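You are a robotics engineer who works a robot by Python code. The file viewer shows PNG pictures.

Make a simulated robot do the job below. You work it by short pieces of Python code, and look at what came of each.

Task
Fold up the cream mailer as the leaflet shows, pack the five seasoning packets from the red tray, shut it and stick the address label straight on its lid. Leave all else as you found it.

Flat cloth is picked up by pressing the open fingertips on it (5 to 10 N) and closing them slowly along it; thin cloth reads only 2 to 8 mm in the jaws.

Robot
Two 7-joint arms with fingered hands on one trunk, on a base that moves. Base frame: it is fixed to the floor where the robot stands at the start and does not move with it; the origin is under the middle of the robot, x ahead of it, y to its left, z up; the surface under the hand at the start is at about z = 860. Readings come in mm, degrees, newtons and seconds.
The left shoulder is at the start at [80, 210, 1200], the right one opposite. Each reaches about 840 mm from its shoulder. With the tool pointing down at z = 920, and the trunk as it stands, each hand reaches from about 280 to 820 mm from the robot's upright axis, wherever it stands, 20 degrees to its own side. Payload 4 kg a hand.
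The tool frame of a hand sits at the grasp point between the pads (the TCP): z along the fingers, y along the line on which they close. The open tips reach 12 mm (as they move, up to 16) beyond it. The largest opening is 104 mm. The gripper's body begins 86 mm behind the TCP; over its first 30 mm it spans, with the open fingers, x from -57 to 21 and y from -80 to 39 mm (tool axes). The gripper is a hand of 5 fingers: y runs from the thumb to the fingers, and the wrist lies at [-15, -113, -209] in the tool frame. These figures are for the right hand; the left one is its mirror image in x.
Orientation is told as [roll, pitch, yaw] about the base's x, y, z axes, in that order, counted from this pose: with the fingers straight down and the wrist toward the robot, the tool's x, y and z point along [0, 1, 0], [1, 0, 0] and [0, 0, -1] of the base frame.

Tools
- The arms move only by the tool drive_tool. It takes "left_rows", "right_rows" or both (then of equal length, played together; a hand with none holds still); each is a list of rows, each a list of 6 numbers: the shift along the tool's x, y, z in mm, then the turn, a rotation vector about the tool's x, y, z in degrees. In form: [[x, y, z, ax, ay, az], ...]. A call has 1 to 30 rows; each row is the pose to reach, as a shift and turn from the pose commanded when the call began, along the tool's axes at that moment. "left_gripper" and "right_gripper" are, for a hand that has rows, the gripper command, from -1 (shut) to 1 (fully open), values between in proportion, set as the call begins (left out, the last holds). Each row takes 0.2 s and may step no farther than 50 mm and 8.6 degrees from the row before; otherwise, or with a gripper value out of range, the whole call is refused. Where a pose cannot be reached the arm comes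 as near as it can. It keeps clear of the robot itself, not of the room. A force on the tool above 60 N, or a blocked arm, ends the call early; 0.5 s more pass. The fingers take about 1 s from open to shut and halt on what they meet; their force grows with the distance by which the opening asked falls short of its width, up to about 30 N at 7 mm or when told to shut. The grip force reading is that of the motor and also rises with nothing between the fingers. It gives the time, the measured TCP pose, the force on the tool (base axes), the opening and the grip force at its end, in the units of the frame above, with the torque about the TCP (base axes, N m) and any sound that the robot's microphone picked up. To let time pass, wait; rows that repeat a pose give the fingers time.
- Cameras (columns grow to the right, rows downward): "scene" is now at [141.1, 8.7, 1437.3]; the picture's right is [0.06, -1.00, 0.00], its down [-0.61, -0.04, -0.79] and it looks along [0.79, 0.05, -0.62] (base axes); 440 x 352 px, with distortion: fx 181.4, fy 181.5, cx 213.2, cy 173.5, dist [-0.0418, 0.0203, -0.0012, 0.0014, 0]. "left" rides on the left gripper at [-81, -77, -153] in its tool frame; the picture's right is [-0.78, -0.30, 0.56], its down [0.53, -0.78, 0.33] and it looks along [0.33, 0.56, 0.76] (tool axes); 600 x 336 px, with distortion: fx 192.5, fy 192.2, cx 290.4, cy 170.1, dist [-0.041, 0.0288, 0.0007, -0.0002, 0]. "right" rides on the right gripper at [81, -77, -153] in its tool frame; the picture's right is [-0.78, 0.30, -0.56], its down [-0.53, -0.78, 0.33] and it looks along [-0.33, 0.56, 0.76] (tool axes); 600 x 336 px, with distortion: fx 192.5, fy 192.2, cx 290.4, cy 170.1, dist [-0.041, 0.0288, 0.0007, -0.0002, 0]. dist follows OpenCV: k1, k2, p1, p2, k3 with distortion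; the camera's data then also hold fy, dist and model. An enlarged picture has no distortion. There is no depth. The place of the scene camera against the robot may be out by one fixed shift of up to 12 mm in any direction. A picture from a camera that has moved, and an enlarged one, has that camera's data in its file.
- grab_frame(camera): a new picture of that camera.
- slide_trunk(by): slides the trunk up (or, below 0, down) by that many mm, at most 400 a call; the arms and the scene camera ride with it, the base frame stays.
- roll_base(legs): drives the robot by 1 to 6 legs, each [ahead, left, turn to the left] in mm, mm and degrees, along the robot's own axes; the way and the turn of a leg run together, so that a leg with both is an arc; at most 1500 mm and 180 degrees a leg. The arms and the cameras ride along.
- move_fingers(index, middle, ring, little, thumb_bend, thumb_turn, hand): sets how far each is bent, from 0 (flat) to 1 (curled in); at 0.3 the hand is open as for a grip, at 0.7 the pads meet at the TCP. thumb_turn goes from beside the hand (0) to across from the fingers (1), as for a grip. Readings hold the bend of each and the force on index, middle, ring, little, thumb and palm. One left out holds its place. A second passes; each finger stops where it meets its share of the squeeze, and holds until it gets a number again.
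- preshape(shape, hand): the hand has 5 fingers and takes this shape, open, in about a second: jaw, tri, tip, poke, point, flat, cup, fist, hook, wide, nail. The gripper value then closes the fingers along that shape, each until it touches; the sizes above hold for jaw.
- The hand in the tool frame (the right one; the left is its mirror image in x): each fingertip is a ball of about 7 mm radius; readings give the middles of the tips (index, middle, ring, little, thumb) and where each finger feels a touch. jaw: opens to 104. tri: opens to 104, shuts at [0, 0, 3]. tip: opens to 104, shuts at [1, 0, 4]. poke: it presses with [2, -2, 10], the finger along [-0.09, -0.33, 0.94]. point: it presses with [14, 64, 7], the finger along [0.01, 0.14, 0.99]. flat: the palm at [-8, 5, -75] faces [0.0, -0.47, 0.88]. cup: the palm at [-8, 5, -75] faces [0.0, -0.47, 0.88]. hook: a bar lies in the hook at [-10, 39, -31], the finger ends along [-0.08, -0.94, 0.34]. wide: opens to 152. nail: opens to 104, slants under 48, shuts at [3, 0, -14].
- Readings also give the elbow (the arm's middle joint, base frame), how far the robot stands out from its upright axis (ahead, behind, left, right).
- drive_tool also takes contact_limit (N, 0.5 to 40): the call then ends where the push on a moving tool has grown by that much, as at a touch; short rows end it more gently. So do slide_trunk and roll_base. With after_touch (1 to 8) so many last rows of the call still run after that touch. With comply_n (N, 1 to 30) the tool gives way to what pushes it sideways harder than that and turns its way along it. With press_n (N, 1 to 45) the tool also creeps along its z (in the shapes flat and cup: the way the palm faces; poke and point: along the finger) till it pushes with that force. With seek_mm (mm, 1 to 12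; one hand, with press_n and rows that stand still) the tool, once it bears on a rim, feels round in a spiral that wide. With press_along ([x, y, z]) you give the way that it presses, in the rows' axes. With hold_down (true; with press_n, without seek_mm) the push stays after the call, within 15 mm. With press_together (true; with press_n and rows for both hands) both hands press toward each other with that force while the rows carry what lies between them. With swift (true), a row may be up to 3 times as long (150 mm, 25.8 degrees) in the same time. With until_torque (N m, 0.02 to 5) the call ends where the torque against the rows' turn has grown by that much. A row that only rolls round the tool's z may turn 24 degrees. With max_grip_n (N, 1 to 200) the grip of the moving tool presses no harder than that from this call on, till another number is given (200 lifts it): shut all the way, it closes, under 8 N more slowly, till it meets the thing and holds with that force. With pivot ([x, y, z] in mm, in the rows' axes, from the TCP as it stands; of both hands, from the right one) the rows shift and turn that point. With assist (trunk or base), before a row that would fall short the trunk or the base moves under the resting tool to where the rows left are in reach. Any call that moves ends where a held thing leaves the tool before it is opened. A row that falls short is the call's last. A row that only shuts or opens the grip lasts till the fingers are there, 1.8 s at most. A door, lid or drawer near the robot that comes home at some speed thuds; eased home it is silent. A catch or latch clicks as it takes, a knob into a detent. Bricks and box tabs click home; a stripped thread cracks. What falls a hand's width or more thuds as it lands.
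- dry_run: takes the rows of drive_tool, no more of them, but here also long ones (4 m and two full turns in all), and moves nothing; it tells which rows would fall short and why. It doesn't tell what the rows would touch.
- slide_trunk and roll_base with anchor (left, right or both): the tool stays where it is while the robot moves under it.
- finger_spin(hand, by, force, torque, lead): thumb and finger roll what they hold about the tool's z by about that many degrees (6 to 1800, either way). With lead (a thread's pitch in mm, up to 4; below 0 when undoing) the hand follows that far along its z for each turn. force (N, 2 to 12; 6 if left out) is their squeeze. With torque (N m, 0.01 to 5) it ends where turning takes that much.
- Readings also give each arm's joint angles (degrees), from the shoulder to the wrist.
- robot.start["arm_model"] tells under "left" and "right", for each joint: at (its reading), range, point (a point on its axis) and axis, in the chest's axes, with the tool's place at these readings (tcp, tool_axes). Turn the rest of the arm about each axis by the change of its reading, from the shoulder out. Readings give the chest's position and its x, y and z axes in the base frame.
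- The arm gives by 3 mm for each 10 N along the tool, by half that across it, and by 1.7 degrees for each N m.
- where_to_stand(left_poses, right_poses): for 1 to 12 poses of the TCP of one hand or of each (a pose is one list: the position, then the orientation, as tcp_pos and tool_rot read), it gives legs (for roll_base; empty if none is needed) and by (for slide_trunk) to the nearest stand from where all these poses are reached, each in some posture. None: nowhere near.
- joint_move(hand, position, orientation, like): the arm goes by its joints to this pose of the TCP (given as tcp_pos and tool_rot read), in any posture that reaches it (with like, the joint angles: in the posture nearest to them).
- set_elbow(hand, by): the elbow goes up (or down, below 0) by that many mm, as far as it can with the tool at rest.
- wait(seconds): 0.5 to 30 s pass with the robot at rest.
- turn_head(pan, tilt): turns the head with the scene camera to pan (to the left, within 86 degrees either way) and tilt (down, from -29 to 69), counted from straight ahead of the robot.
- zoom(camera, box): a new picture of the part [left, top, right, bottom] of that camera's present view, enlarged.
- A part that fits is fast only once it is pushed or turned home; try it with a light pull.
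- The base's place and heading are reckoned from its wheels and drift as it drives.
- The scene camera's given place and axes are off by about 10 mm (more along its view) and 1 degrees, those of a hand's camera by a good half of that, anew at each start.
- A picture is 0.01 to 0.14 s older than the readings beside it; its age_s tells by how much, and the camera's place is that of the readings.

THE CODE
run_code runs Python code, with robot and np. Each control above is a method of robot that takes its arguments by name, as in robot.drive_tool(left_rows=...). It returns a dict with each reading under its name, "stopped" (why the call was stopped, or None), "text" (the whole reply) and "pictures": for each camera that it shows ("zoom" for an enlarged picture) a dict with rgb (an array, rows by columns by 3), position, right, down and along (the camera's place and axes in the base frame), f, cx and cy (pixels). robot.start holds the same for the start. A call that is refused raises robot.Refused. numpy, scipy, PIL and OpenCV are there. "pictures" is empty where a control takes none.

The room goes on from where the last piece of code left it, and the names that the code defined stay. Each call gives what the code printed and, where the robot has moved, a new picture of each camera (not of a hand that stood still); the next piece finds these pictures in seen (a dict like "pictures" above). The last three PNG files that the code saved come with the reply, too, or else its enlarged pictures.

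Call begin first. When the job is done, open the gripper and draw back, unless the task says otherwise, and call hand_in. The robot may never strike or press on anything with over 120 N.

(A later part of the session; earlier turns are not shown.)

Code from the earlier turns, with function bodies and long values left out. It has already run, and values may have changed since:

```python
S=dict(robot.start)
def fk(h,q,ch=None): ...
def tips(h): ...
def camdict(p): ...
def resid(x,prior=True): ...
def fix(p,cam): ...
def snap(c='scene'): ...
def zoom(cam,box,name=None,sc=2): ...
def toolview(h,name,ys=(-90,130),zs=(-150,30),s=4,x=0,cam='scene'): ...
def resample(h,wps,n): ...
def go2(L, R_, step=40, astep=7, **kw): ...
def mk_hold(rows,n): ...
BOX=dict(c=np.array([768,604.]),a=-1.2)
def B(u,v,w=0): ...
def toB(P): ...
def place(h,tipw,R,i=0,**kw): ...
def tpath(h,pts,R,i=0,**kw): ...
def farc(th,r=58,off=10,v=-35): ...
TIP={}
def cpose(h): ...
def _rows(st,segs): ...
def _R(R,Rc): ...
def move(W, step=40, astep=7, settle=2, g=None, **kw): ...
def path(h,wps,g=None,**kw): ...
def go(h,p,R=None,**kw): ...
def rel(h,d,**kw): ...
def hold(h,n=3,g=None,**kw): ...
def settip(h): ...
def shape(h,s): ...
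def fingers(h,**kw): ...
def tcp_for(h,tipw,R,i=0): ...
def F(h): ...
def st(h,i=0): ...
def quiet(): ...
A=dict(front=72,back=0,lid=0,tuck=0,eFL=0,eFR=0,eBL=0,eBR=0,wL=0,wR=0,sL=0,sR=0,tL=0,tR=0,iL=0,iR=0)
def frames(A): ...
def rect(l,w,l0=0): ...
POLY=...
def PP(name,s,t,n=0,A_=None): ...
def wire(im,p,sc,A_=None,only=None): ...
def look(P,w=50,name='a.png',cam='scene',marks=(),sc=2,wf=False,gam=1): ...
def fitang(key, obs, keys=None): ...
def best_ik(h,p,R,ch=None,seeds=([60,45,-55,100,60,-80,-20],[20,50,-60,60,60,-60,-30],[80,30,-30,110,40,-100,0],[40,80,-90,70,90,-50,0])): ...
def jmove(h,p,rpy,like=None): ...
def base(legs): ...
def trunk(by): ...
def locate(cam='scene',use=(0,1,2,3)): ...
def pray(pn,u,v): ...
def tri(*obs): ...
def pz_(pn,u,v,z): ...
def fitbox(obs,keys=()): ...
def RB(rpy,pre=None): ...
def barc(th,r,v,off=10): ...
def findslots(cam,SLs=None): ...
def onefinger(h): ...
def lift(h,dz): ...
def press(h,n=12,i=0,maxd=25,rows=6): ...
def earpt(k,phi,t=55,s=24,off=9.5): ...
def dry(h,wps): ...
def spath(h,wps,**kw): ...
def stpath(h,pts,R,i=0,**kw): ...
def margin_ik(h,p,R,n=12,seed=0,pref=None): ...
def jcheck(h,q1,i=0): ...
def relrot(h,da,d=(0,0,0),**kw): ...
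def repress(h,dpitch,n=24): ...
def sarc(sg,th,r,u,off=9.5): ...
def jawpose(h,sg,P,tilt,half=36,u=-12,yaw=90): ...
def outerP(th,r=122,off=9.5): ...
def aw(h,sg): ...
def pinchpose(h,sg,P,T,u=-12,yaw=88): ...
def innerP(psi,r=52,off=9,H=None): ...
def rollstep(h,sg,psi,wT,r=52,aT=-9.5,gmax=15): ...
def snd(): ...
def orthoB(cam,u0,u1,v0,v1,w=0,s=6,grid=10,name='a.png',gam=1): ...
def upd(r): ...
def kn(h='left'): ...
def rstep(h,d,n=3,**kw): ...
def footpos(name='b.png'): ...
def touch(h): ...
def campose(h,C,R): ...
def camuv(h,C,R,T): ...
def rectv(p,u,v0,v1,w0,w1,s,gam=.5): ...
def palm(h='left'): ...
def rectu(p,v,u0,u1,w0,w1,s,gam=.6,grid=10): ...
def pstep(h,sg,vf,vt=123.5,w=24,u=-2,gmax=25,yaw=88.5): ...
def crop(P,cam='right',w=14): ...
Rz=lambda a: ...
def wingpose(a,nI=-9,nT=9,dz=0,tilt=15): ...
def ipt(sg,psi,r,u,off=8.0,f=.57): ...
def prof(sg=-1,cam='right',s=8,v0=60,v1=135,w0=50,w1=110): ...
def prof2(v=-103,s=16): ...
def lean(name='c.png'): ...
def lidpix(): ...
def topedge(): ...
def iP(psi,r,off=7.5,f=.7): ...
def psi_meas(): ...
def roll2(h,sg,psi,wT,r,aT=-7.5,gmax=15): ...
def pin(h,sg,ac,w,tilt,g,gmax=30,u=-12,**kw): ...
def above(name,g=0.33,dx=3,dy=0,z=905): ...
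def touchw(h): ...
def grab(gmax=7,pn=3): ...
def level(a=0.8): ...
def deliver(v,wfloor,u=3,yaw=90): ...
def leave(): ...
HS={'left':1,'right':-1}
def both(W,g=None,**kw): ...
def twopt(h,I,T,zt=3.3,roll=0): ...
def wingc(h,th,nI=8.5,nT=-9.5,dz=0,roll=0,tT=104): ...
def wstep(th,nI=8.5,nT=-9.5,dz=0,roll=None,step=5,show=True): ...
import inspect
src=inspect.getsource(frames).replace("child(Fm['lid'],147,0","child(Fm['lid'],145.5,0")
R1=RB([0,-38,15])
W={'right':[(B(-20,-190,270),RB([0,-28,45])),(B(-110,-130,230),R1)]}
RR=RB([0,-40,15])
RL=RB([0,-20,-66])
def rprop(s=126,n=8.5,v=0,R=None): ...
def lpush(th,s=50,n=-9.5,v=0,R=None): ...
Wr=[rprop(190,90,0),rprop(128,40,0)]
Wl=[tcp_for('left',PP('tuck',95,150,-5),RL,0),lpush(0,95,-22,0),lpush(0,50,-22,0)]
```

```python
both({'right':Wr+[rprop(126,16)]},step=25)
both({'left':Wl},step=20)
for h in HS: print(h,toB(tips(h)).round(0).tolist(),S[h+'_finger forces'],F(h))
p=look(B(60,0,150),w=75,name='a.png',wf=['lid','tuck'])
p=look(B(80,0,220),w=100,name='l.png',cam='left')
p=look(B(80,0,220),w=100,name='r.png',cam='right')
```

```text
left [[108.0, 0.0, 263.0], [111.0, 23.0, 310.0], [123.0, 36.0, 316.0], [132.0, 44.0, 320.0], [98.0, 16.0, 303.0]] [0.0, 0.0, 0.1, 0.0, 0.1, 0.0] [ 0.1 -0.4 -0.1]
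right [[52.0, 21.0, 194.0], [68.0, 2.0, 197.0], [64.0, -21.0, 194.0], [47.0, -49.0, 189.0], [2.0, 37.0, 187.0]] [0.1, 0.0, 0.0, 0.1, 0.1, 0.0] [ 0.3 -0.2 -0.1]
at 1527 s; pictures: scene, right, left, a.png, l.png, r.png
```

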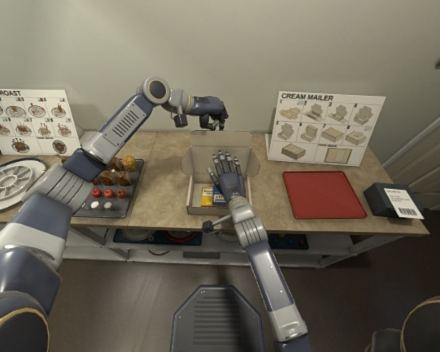

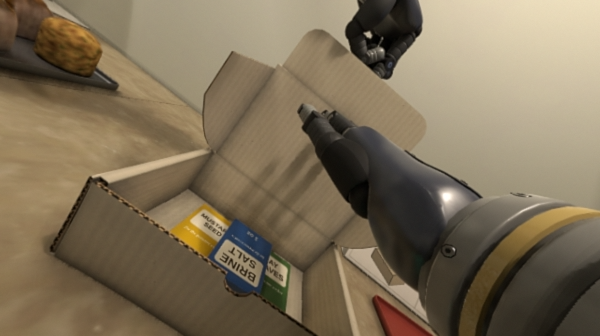

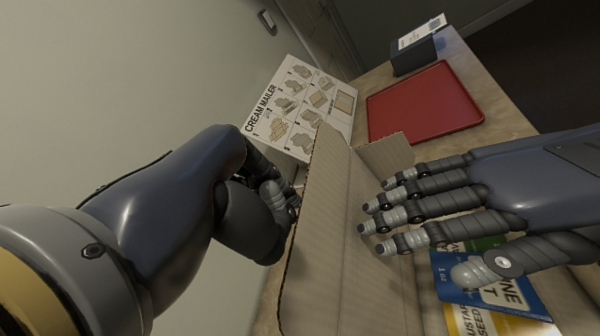

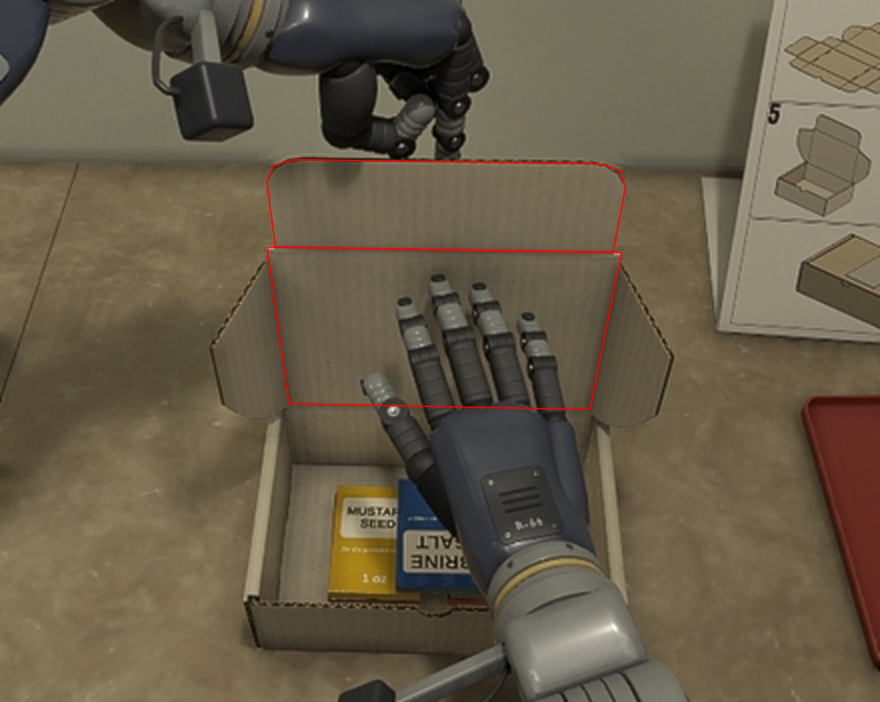

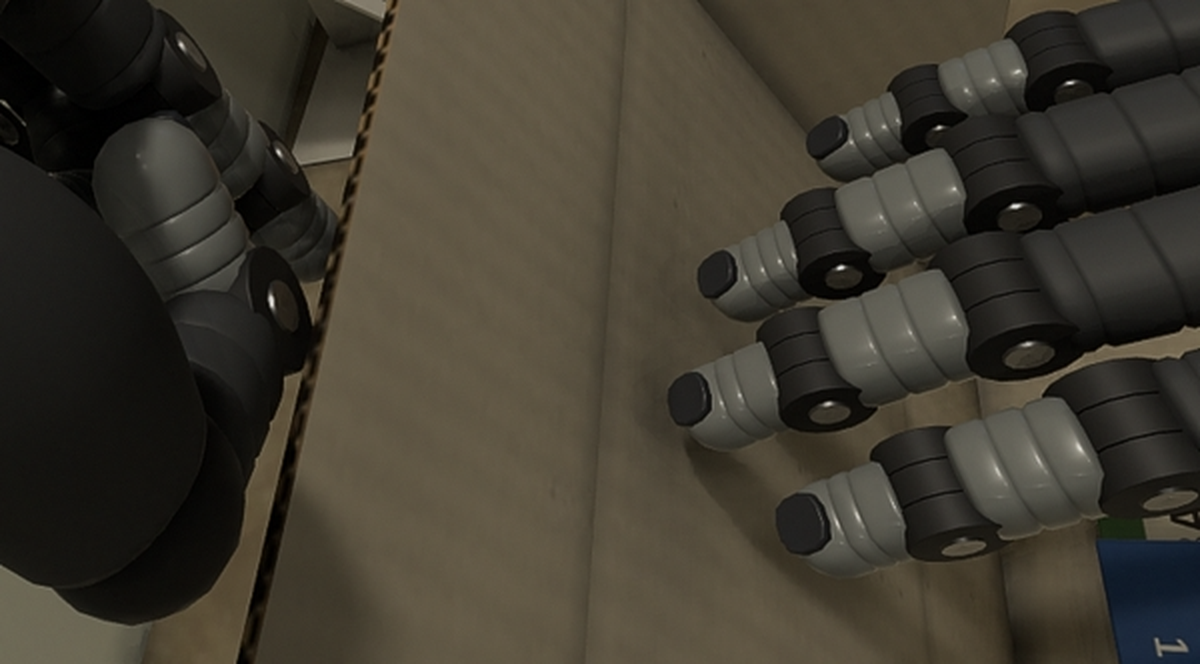

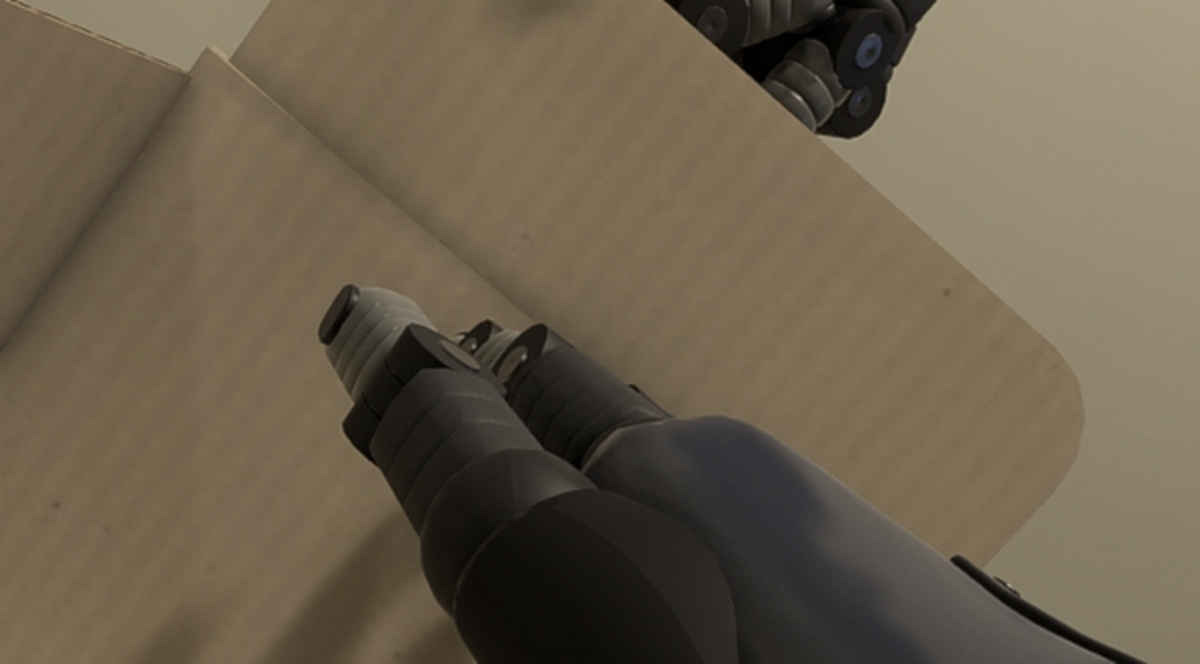

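```python
RR=RB([0,-40,24])
both({'right':[rprop(128,9.5,11)]},step=5,astep=4)
def tstep(th,s=50,n=-9.5,step=5,**kw):
    both({'left':[lpush(th,s,n)]},step=step,**kw)
    print(th,toB(tips('left'))[0].round(0),S['left_finger forces'][0],F('left'),'|',toB(tips('right'))[1:3].round(0).tolist(),S['right_finger forces'][:4],F('right'))
for th in (0,8,16,25): tstep(th)
p=look(B(60,0,150),w=75,name='a.png',wf=['lid','base'])
p=look(B(80,0,220),w=100,name='l.png',cam='left')
```

```text
0 [ 96.   1. 263.] 0.0 [2.2 1.1 1.8] | [[73.0, 11.0, 198.0], [74.0, -14.0, 198.0]] [0.1, 3.3, 0.1, 0.0] [-2.9 -0.6 -0.5]
8 [ 90.  -1. 265.] 1.2 [ 1.3 -0.4  2.5] | [[74.0, 9.0, 199.0], [75.0, -14.0, 197.0]] [0.0, 1.6, 0.0, 0.1] [-2.4 -0.2  0.3]
16 [ 82.  -0. 265.] 2.6 [2.  0.5 1.2] | [[75.0, 11.0, 198.0], [75.0, -14.0, 197.0]] [0.1, 2.5, 0.5, 0.1] [-3.  -0.7 -0.4]
25 [ 75.  -1. 264.] 3.7 [ 3.5 -0.3  2. ] | [[73.0, 11.0, 199.0], [73.0, -14.0, 195.0]] [0.1, 2.1, 2.8, 0.1] [-4.1 -0.1  0.1]
at 1533 s; pictures: scene, right, left, a.png, l.png
```

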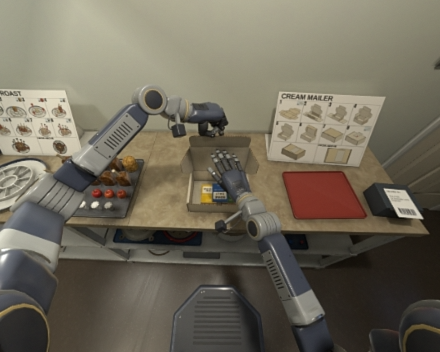

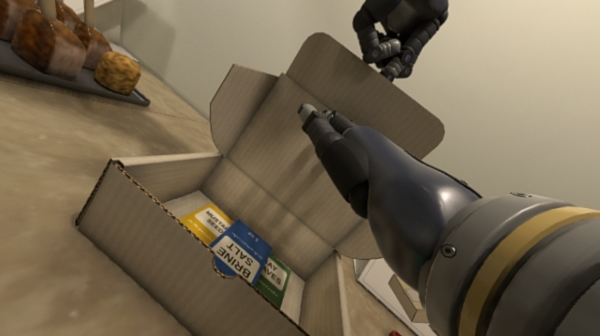

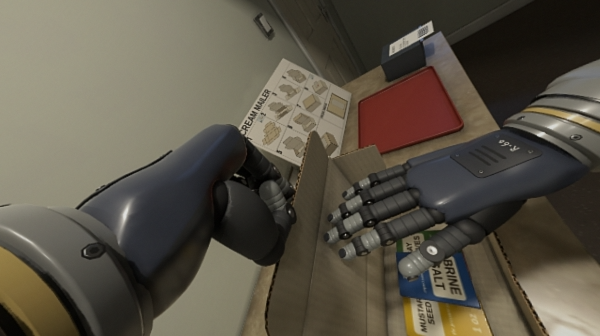

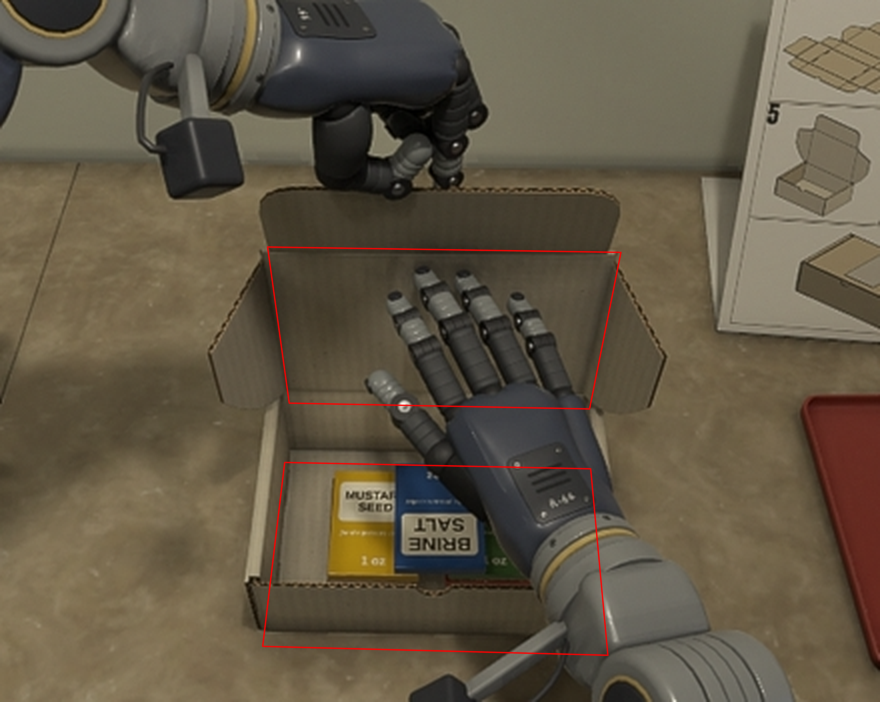

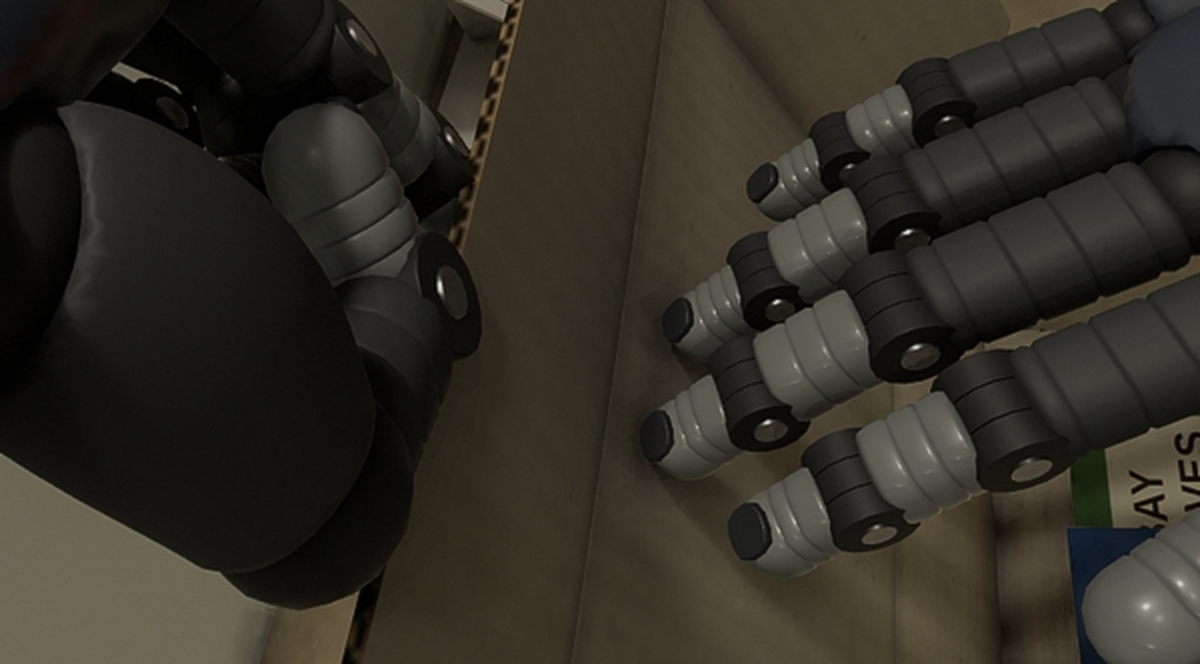

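```python
for th in (35,45,55,65): tstep(th)
p=look(B(60,0,150),w=75,name='a.png',wf=['base'])
p=look(B(60,0,200),w=130,name='r.png',cam='right')
```

```text
35 [ 66.   2. 261.] 3.4 [ 3.4 -0.2  0.7] | [[74.0, 10.0, 196.0], [75.0, -13.0, 197.0]] [0.0, 1.3, 2.7, 0.0] [-4.1  0.2 -0.9]
45 [ 57.   2. 259.] 4.2 [4.7 0.2 1. ] | [[72.0, 10.0, 202.0], [75.0, -14.0, 196.0]] [0.0, 3.3, 1.7, 0.0] [-5.2 -0.2 -1.3]
55 [ 48.   6. 256.] 5.1 [ 5.4 -0.4  1.6] | [[71.0, 13.0, 195.0], [73.0, -12.0, 195.0]] [0.0, 6.1, 0.1, 0.0] [-6.3 -0.3 -1.3]
65 [ 40.   8. 250.] 4.4 [ 3.2 -0.8  3.7] | [[74.0, 11.0, 193.0], [74.0, -13.0, 194.0]] [0.0, 4.0, 0.1, 0.0] [-4.8  1.2 -1.6]
at 1539 s; pictures: scene, left, a.png, r.png
```

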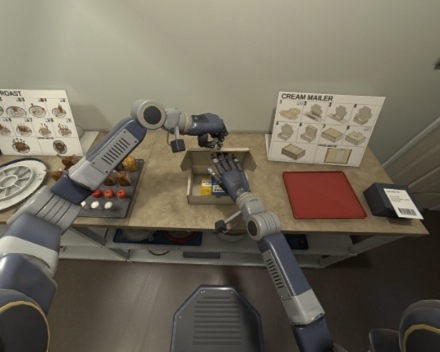

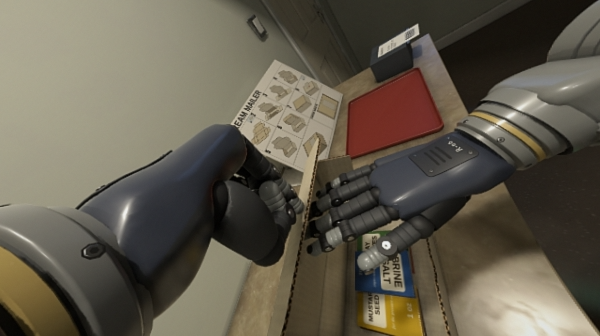

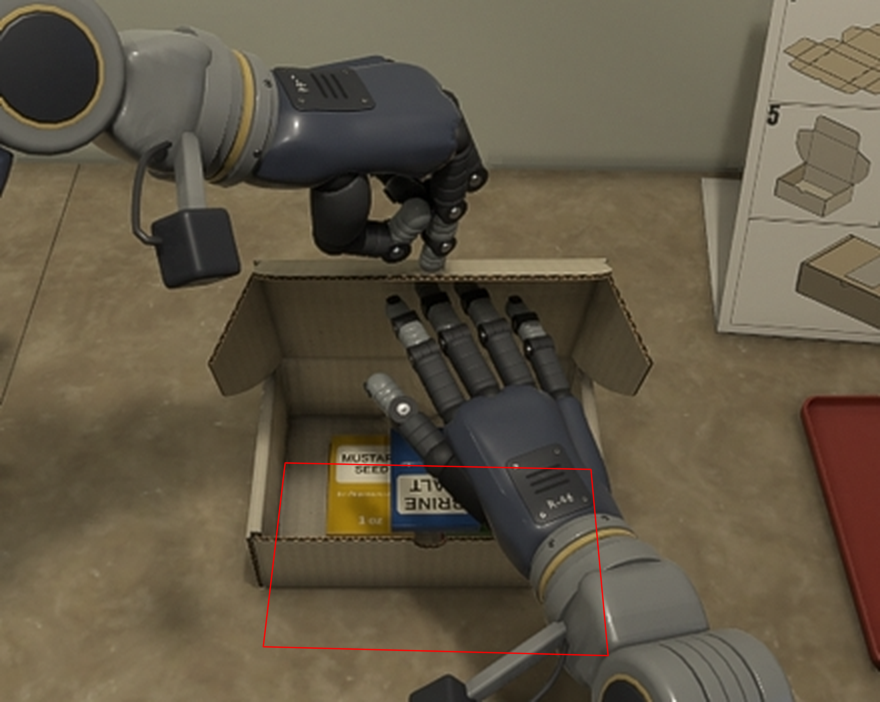

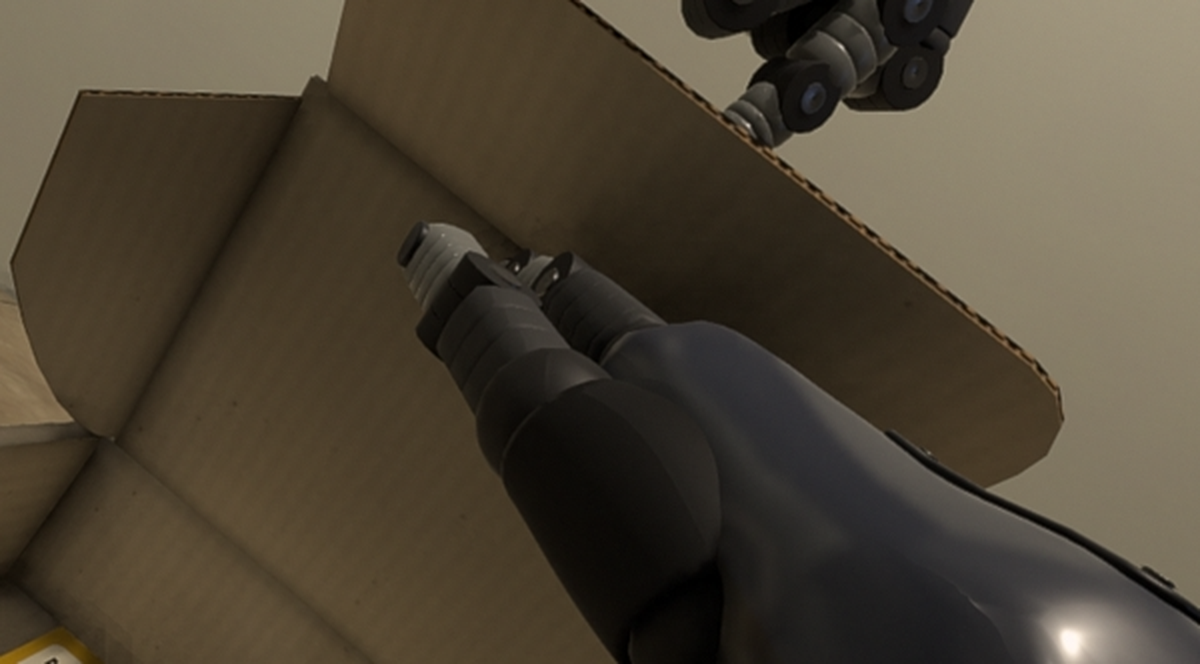

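```python
BOX['c']=BOX['c']+[50,0]; A.update(lid=22,tuck=30)
fitbox([('a','sL',73,-76,251,535),('a','sL',0,-76,263,585),('a','front',71,0,430,539),('a','wL',63,117,210,364),('a','wR',63,117,651,364),('a','wL',63,65,223,391),('a','wR',63,65,637,391),('a','tuck',64,0,430,278),('a','lid',145.5,106,255,267),('a','lid',145.5,-106,610,266),('a','back',0,105,290,414)],['wL','wR','lid','tuck'])
p=look(B(10,0,150),w=75,name='a.png',wf=True)
p=look(B(60,100,100),w=70,name='r.png',cam='right',wf=['lid','wL','tL','tuck'],gam=.7)
def inpanel(name,P):
    o,sa,ta,na=frames(A)[name]; d=toB(P)-o; return np.array([d@sa,d@ta,d@na])
print(inpanel('tuck',tips('left')[0]),inpanel('lid',tips('right')[1]))
```

```text
BOX [780.  543.4] 0.35 {'wL': 59.3, 'wR': 58.6, 'lid': 20.5, 'tuck': 32.9} res [ 0.5 -2.1  1.4  0.9 -1.3 -1.3 -1.5  0.6  2.1  0.3  0.1  2.2 -0.9  2.1  1.6  0.  -0.3 -1.9 -4.  -1.1  3.   1.2]
[58.4  1.3 -6.6] [133.8   3.6  11.3]
at 1539 s; pictures: a.png, r.png
```

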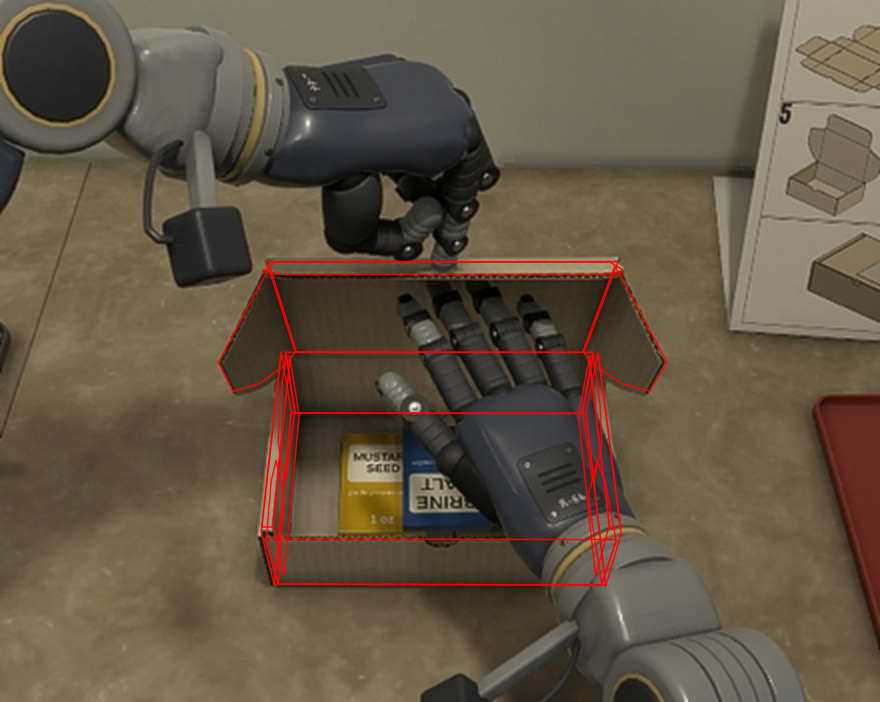

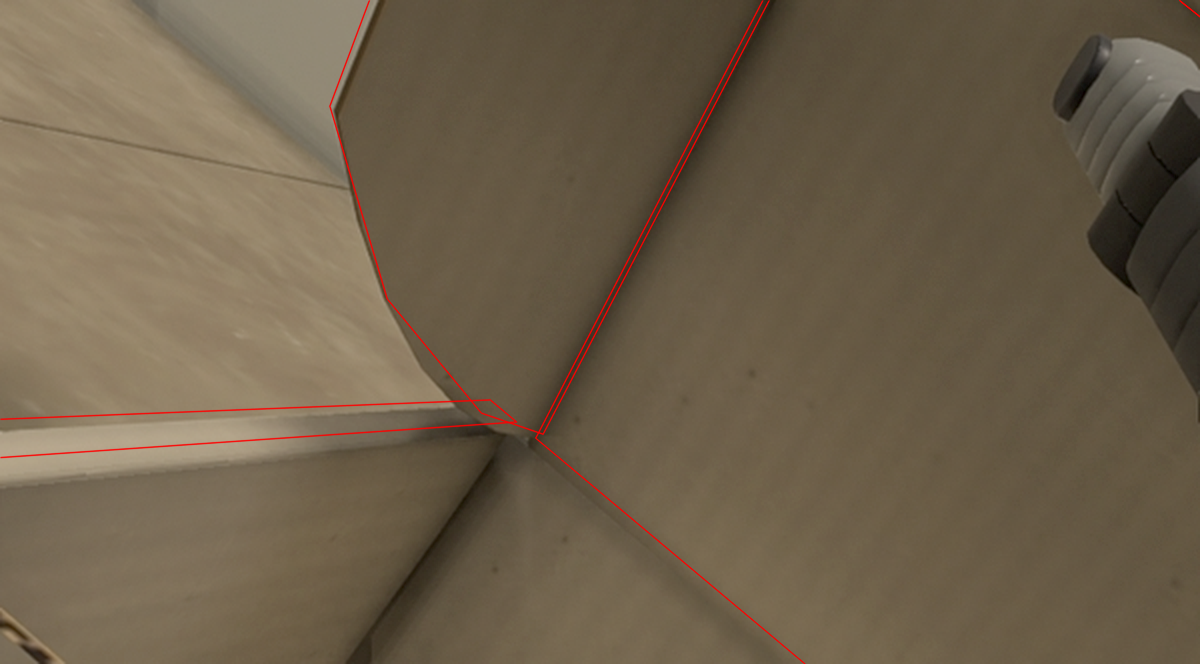

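```python
for th,s in ((40,56),(48,54),(56,52)): tstep(th,s,n=-7)
p=look(B(10,0,150),w=75,name='a.png',wf=['base','lid'])
p=look(B(30,0,200),w=130,name='r.png',cam='right',gam=.7)
```

```text
40 [-17.   6. 244.] 4.2 [ 3.6 -0.9  3. ] | [[24.0, 4.0, 199.0], [24.0, -19.0, 194.0]] [0.0, 4.6, 0.0, 0.0] [-4.3  0.7 -2.3]
48 [-21.  10. 237.] 3.6 [ 1.6 -0.6  3.7] | [[26.0, 2.0, 200.0], [25.0, -20.0, 197.0]] [0.0, 2.0, 0.1, 0.1] [-3.   1.1 -0.4]
56 [-19.   4. 230.] 3.4 [-0.4  0.8  4.2] | [[25.0, 1.0, 197.0], [24.0, -21.0, 196.0]] [0.0, 1.5, 0.0, 0.0] [-1.7  0.3  0.2]
at 1543 s; pictures: scene, left, a.png, r.png
```

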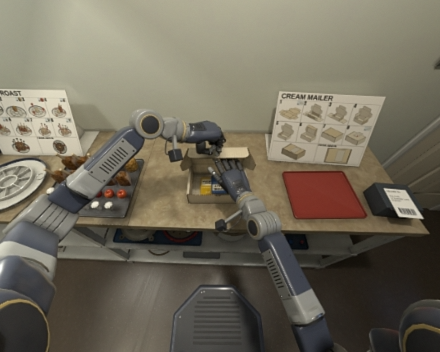

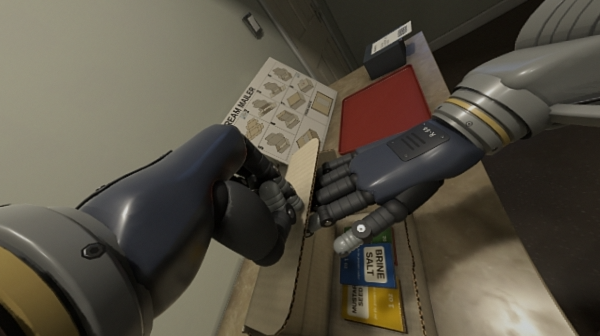

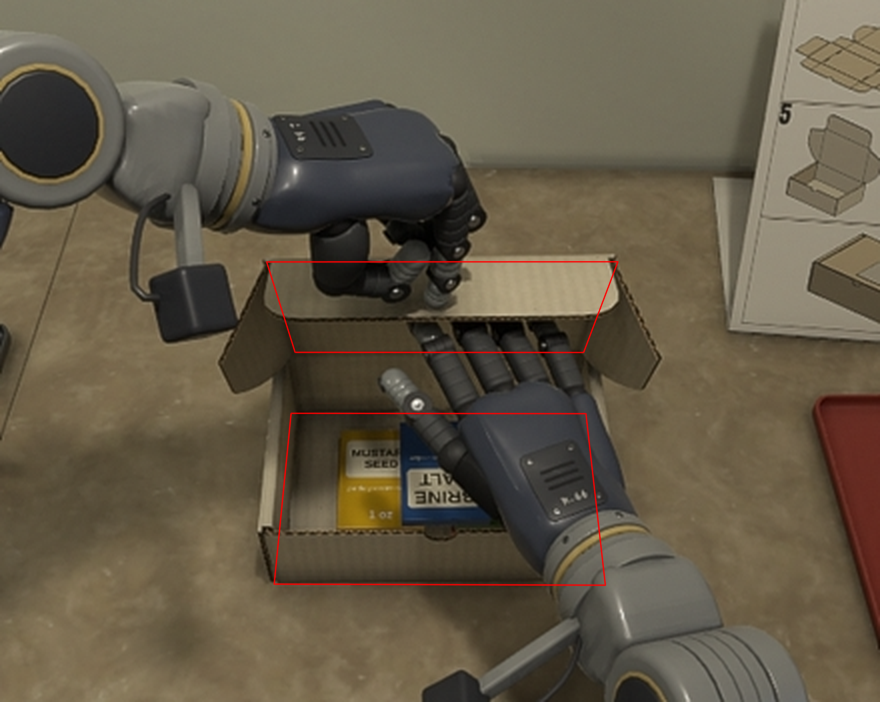

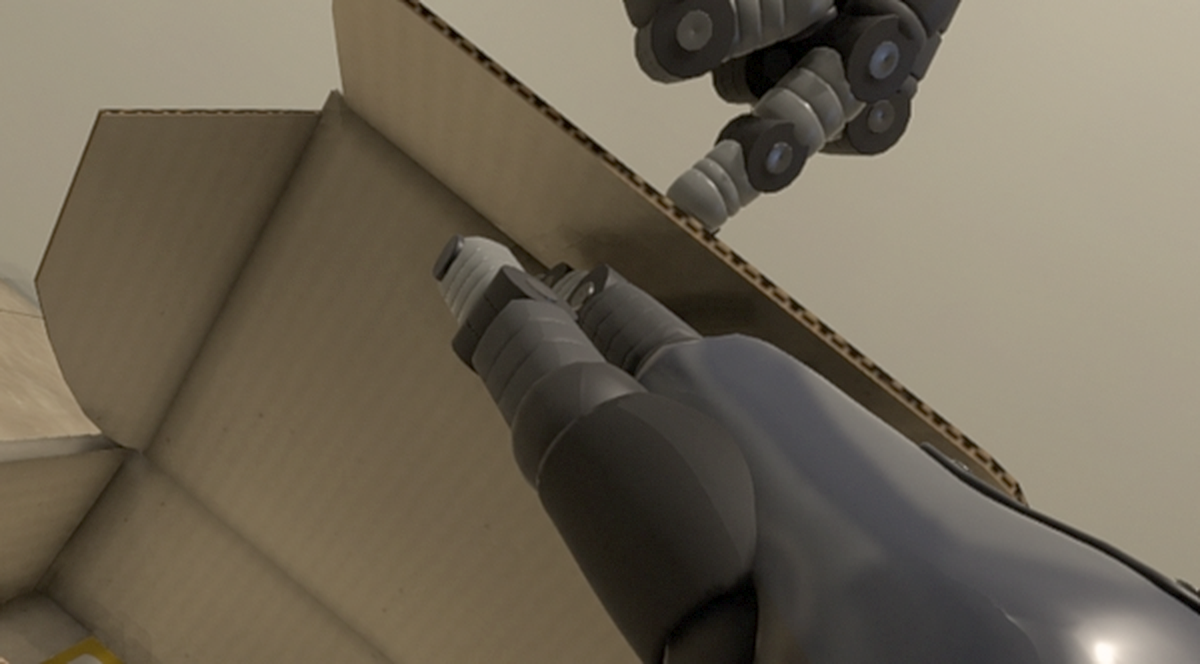

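```python
rel('right',[1,0,-6])
for th,s in ((63,52),(70,52)): tstep(th,s,n=-7)
p=look(B(10,0,150),w=75,name='a.png',wf=['base','lid'])
p=look(B(30,0,200),w=130,name='r.png',cam='right',gam=.7)
```

```text
63 [-24.   5. 223.] 3.8 [ 0.5 -0.8  4.1] | [[26.0, 1.0, 190.0], [25.0, -22.0, 189.0]] [0.0, 2.5, 0.0, 0.0] [-2.3 -0.6  0.2]
70 [-25.   7. 217.] 3.5 [ 1.3 -0.6  3.5] | [[25.0, 4.0, 189.0], [25.0, -20.0, 188.0]] [0.0, 3.3, 0.1, 0.1] [-2.9 -0.1 -1.1]
at 1546 s; pictures: scene, right, left, a.png, r.png
```

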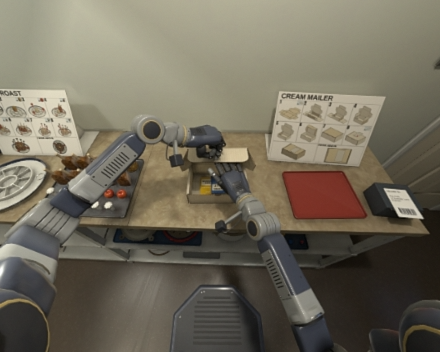

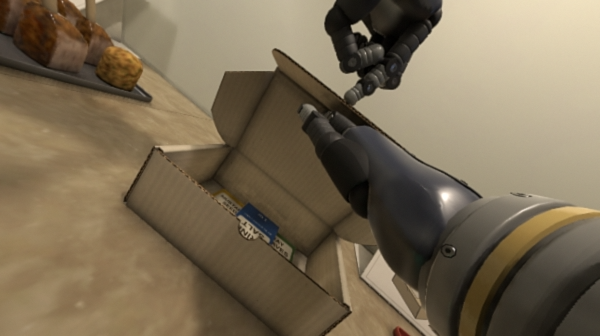

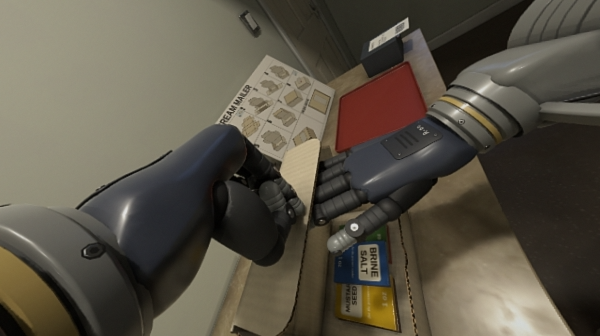

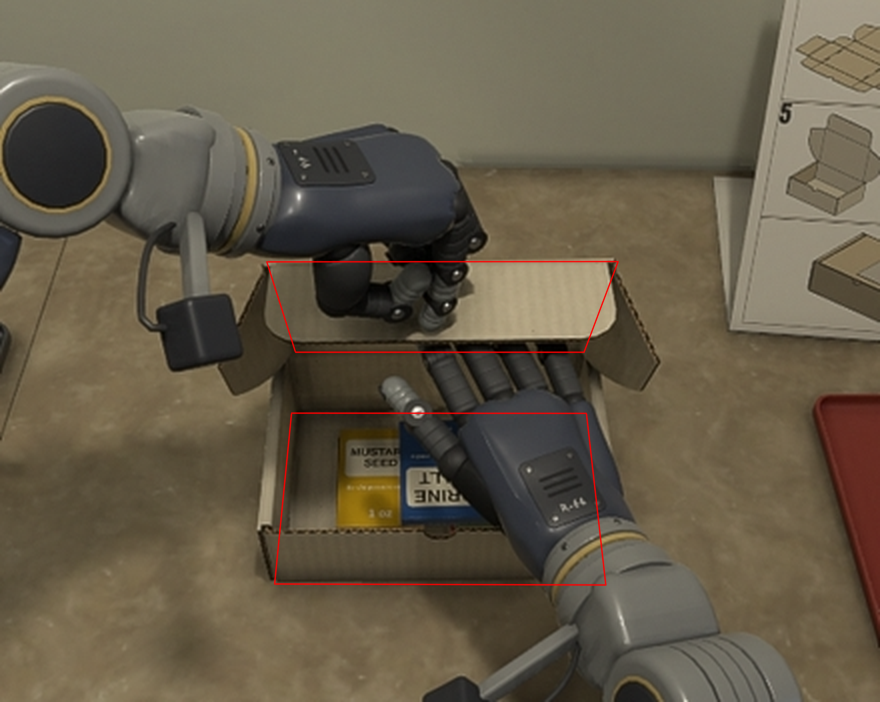

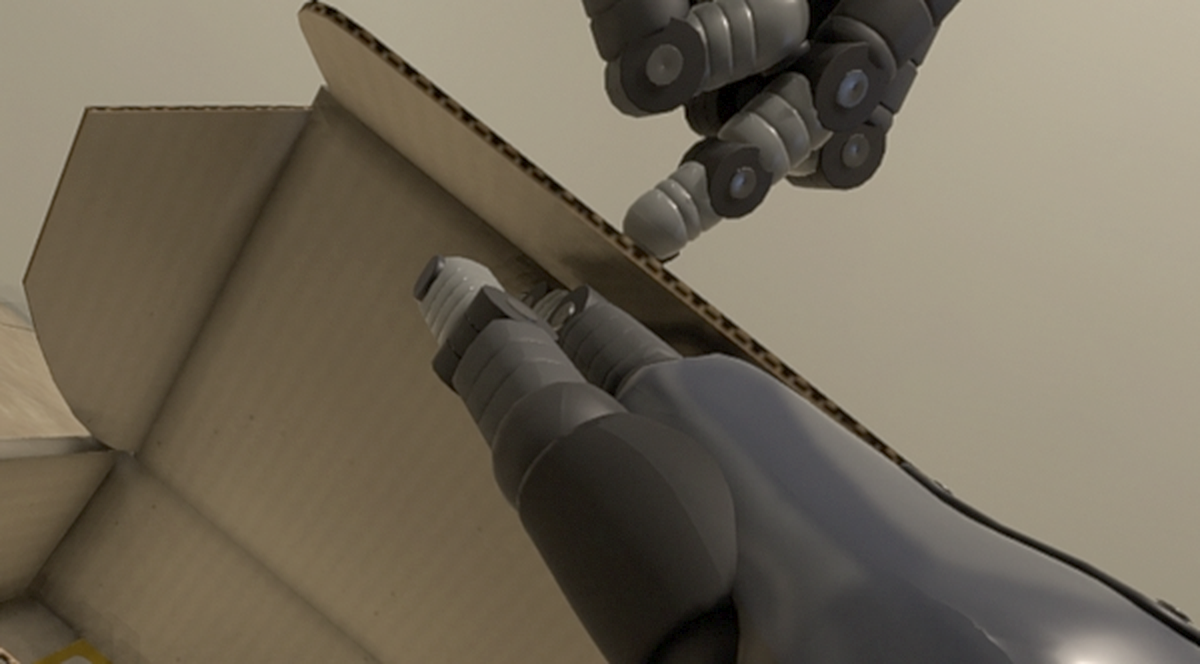

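```python
rel('left',[2,0,0])
rel('right',[-5,0,-3]); print(F('left'),F('right'),toB(tips('left'))[0])
rel('right',[-8,0,-4]); print(F('left'),F('right'),toB(tips('left'))[0])
p=look(B(10,0,150),w=75,name='a.png',wf=['base','lid'])
```

```text
[-0.8 -0.2  2.8] [ 0.1 -0.3  0.1] [-24.1   6.9 215.1]
[-0.6 -0.4  2.7] [-0.3  0.1  0.1] [-23.8   8.6 215.1]
at 1549 s; pictures: scene, right, a.png
```

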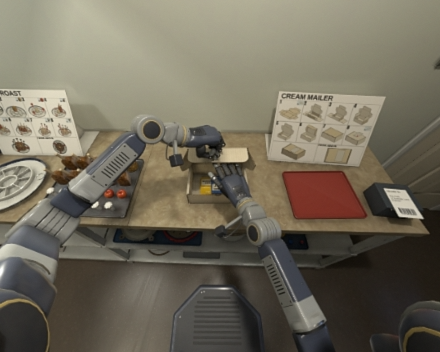

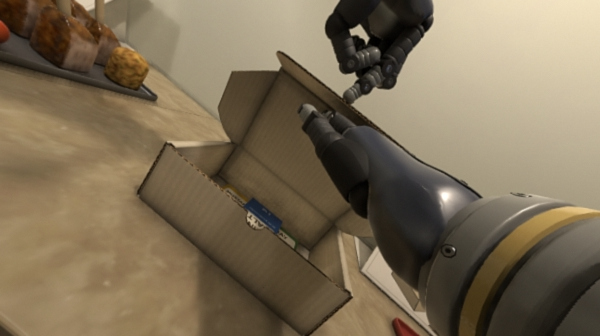

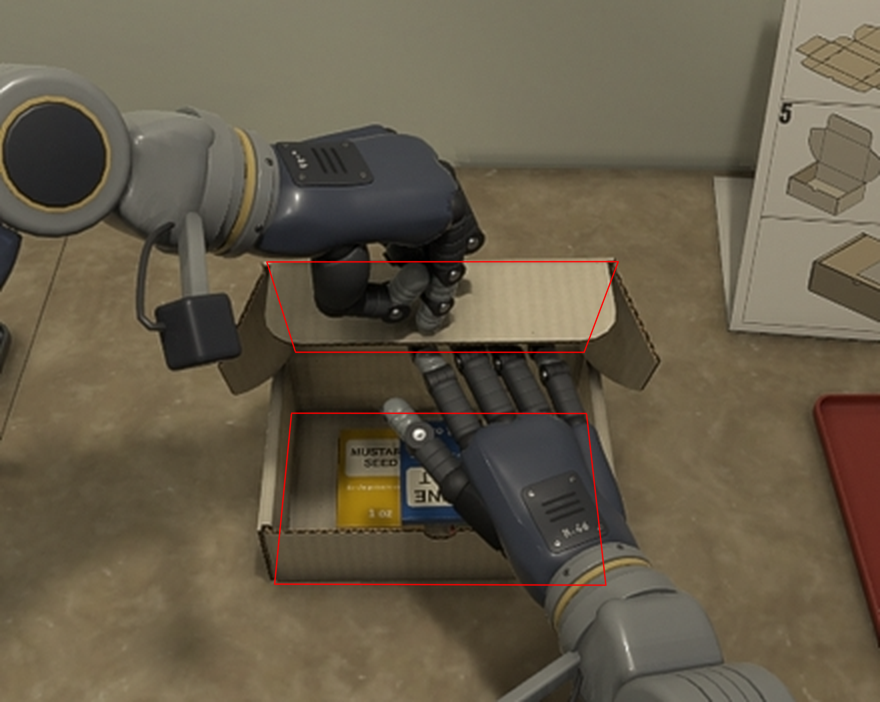

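```python
p,R=cpose('right')
both({'right':[(p+[-70,-20,0],R),(p+[-130,-200,10],RB([0,-40,40]))]},step=25)
A.update(lid=19.5)
for th,s in ((76,51),(83,51),(90,51),(96,51)): tstep(th,s,n=-7)
p=look(B(10,0,150),w=75,name='a.png',wf=['base','lid'])
p=look(B(0,-50,130),w=110,name='r.png',cam='right',gam=.7,wf=['lid','sR','wR'])
```

```text
76 [-22.   8. 213.] 3.0 [-1.3  0.5  2.9] | [[-124.0, -178.0, 195.0], [-118.0, -200.0, 193.0]] [0.0, 0.1, 0.0, 0.1] [ 0.1 -0.4 -0.2]
83 [-23.   7. 208.] 3.3 [-1.5  0.6  3.4] | [[-124.0, -178.0, 195.0], [-118.0, -200.0, 193.0]] [0.0, 0.0, 0.0, 0.0] [ 0.   0.5 -0.5]
90 [-20.   6. 202.] 3.7 [-1.4  0.6  3.8] | [[-124.0, -178.0, 195.0], [-118.0, -200.0, 193.0]] [0.0, 0.1, 0.0, 0.1] [-0.5 -0.1  0.3]
96 [-21.   5. 197.] 3.5 [-1.1 -0.8  3.7] | [[-124.0, -180.0, 196.0], [-118.0, -202.0, 194.0]] [0.1, 0.1, 0.0, 0.0] [0.  0.3 0.3]
at 1557 s; pictures: scene, right, left, a.png, r.png
```

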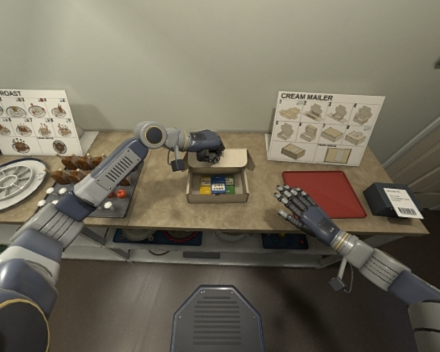

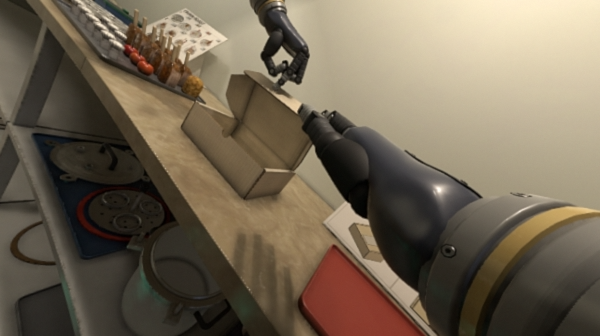

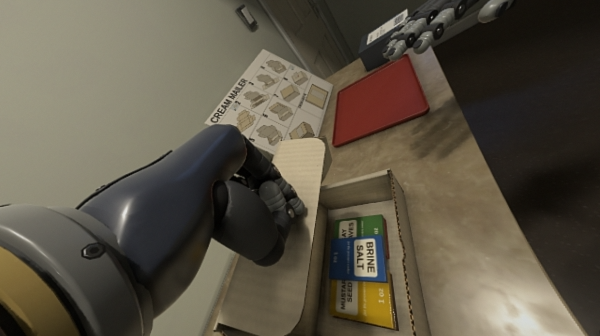

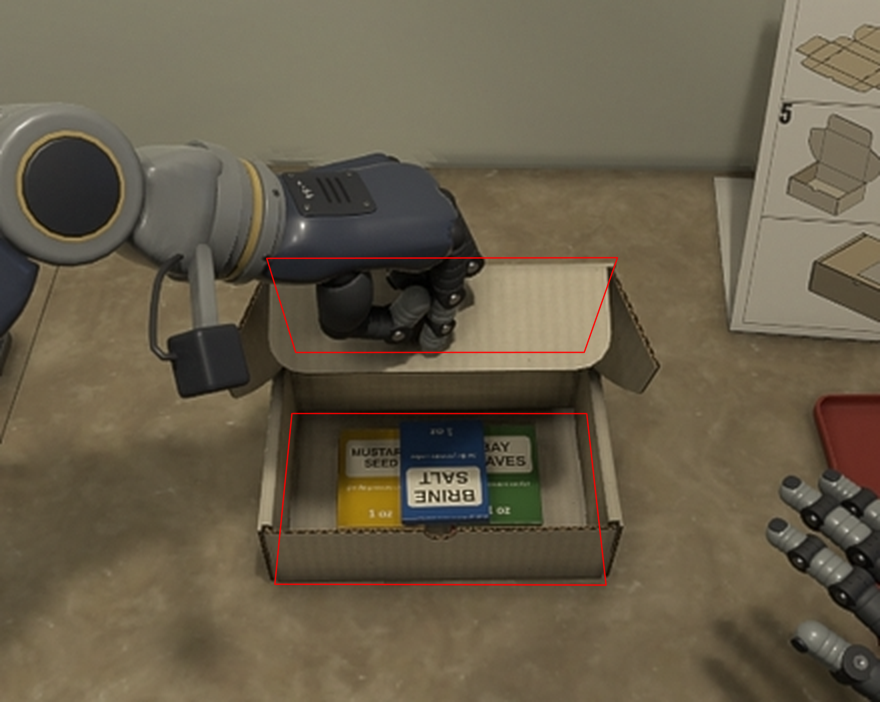

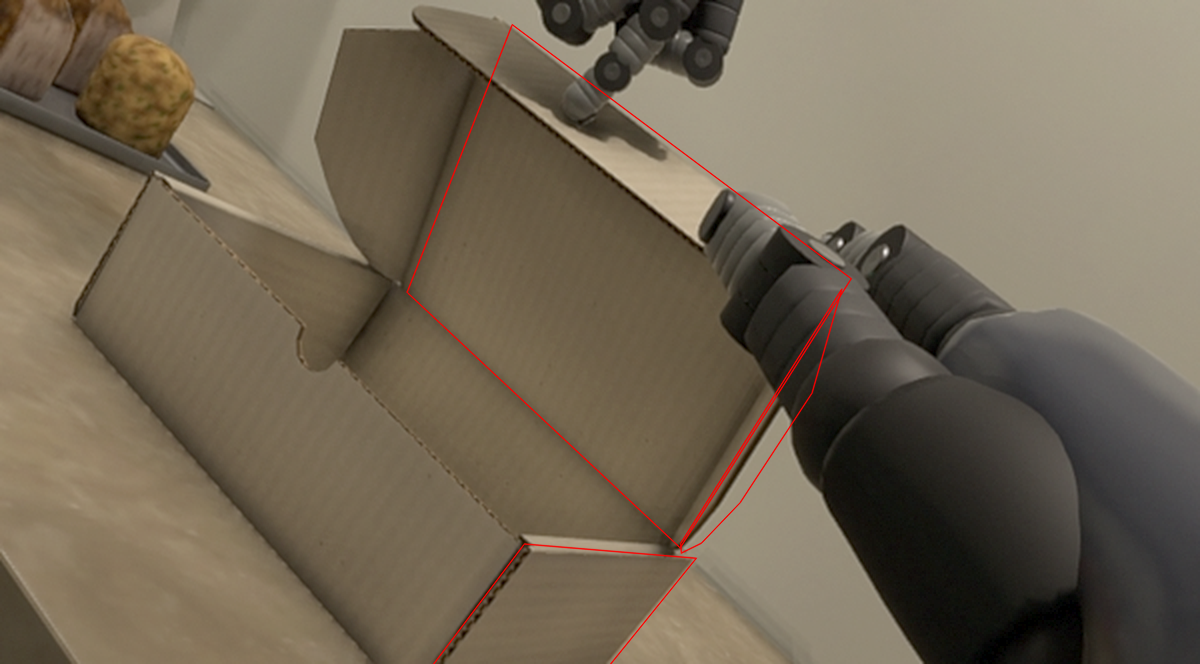

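```python
A.update(lid=22,tuck=88)
fitbox([('a','sL',73,-76,262,526),('a','sR',73,-76,618,524),('a','sL',0,-76,275,577),('a','sR',0,-76,605,577),('a','wR',63,117,658,366),('a','wR',63,65,643,390),('a','tuck',64,0,440,372),('a','lid',145.5,-106,611,267),('r','wL',63,117,345,29),('r','wL',63,65,315,138),('r','lid',145.5,106,500,20),('r','tuck',64,0,560,140)],['wL','wR','lid','tuck'])
p=look(B(10,0,150),w=75,name='a.png',wf=True)
p=look(B(0,-50,130),w=110,name='r.png',cam='right',gam=.7,wf=True)
print(inpanel('tuck',tips('left')[0]))
```

```text
BOX [785.3 544.7] 1.28 {'wL': 52.8, 'wR': 60.1, 'lid': 23.4, 'tuck': 91.5} res [ 1.7  1.4 -0.7 -0.9  1.8  3.7 -2.5 -0.2  0.8 -0.6 -1.1  0.1  0.3 -3.5  3.1 -0.7  1.3  0.5  3.5 -0.3 -3.6  1.7 -4.3 -0.9]
[ 51.4   4.4 -12.1]
at 1557 s; pictures: a.png, r.png
```

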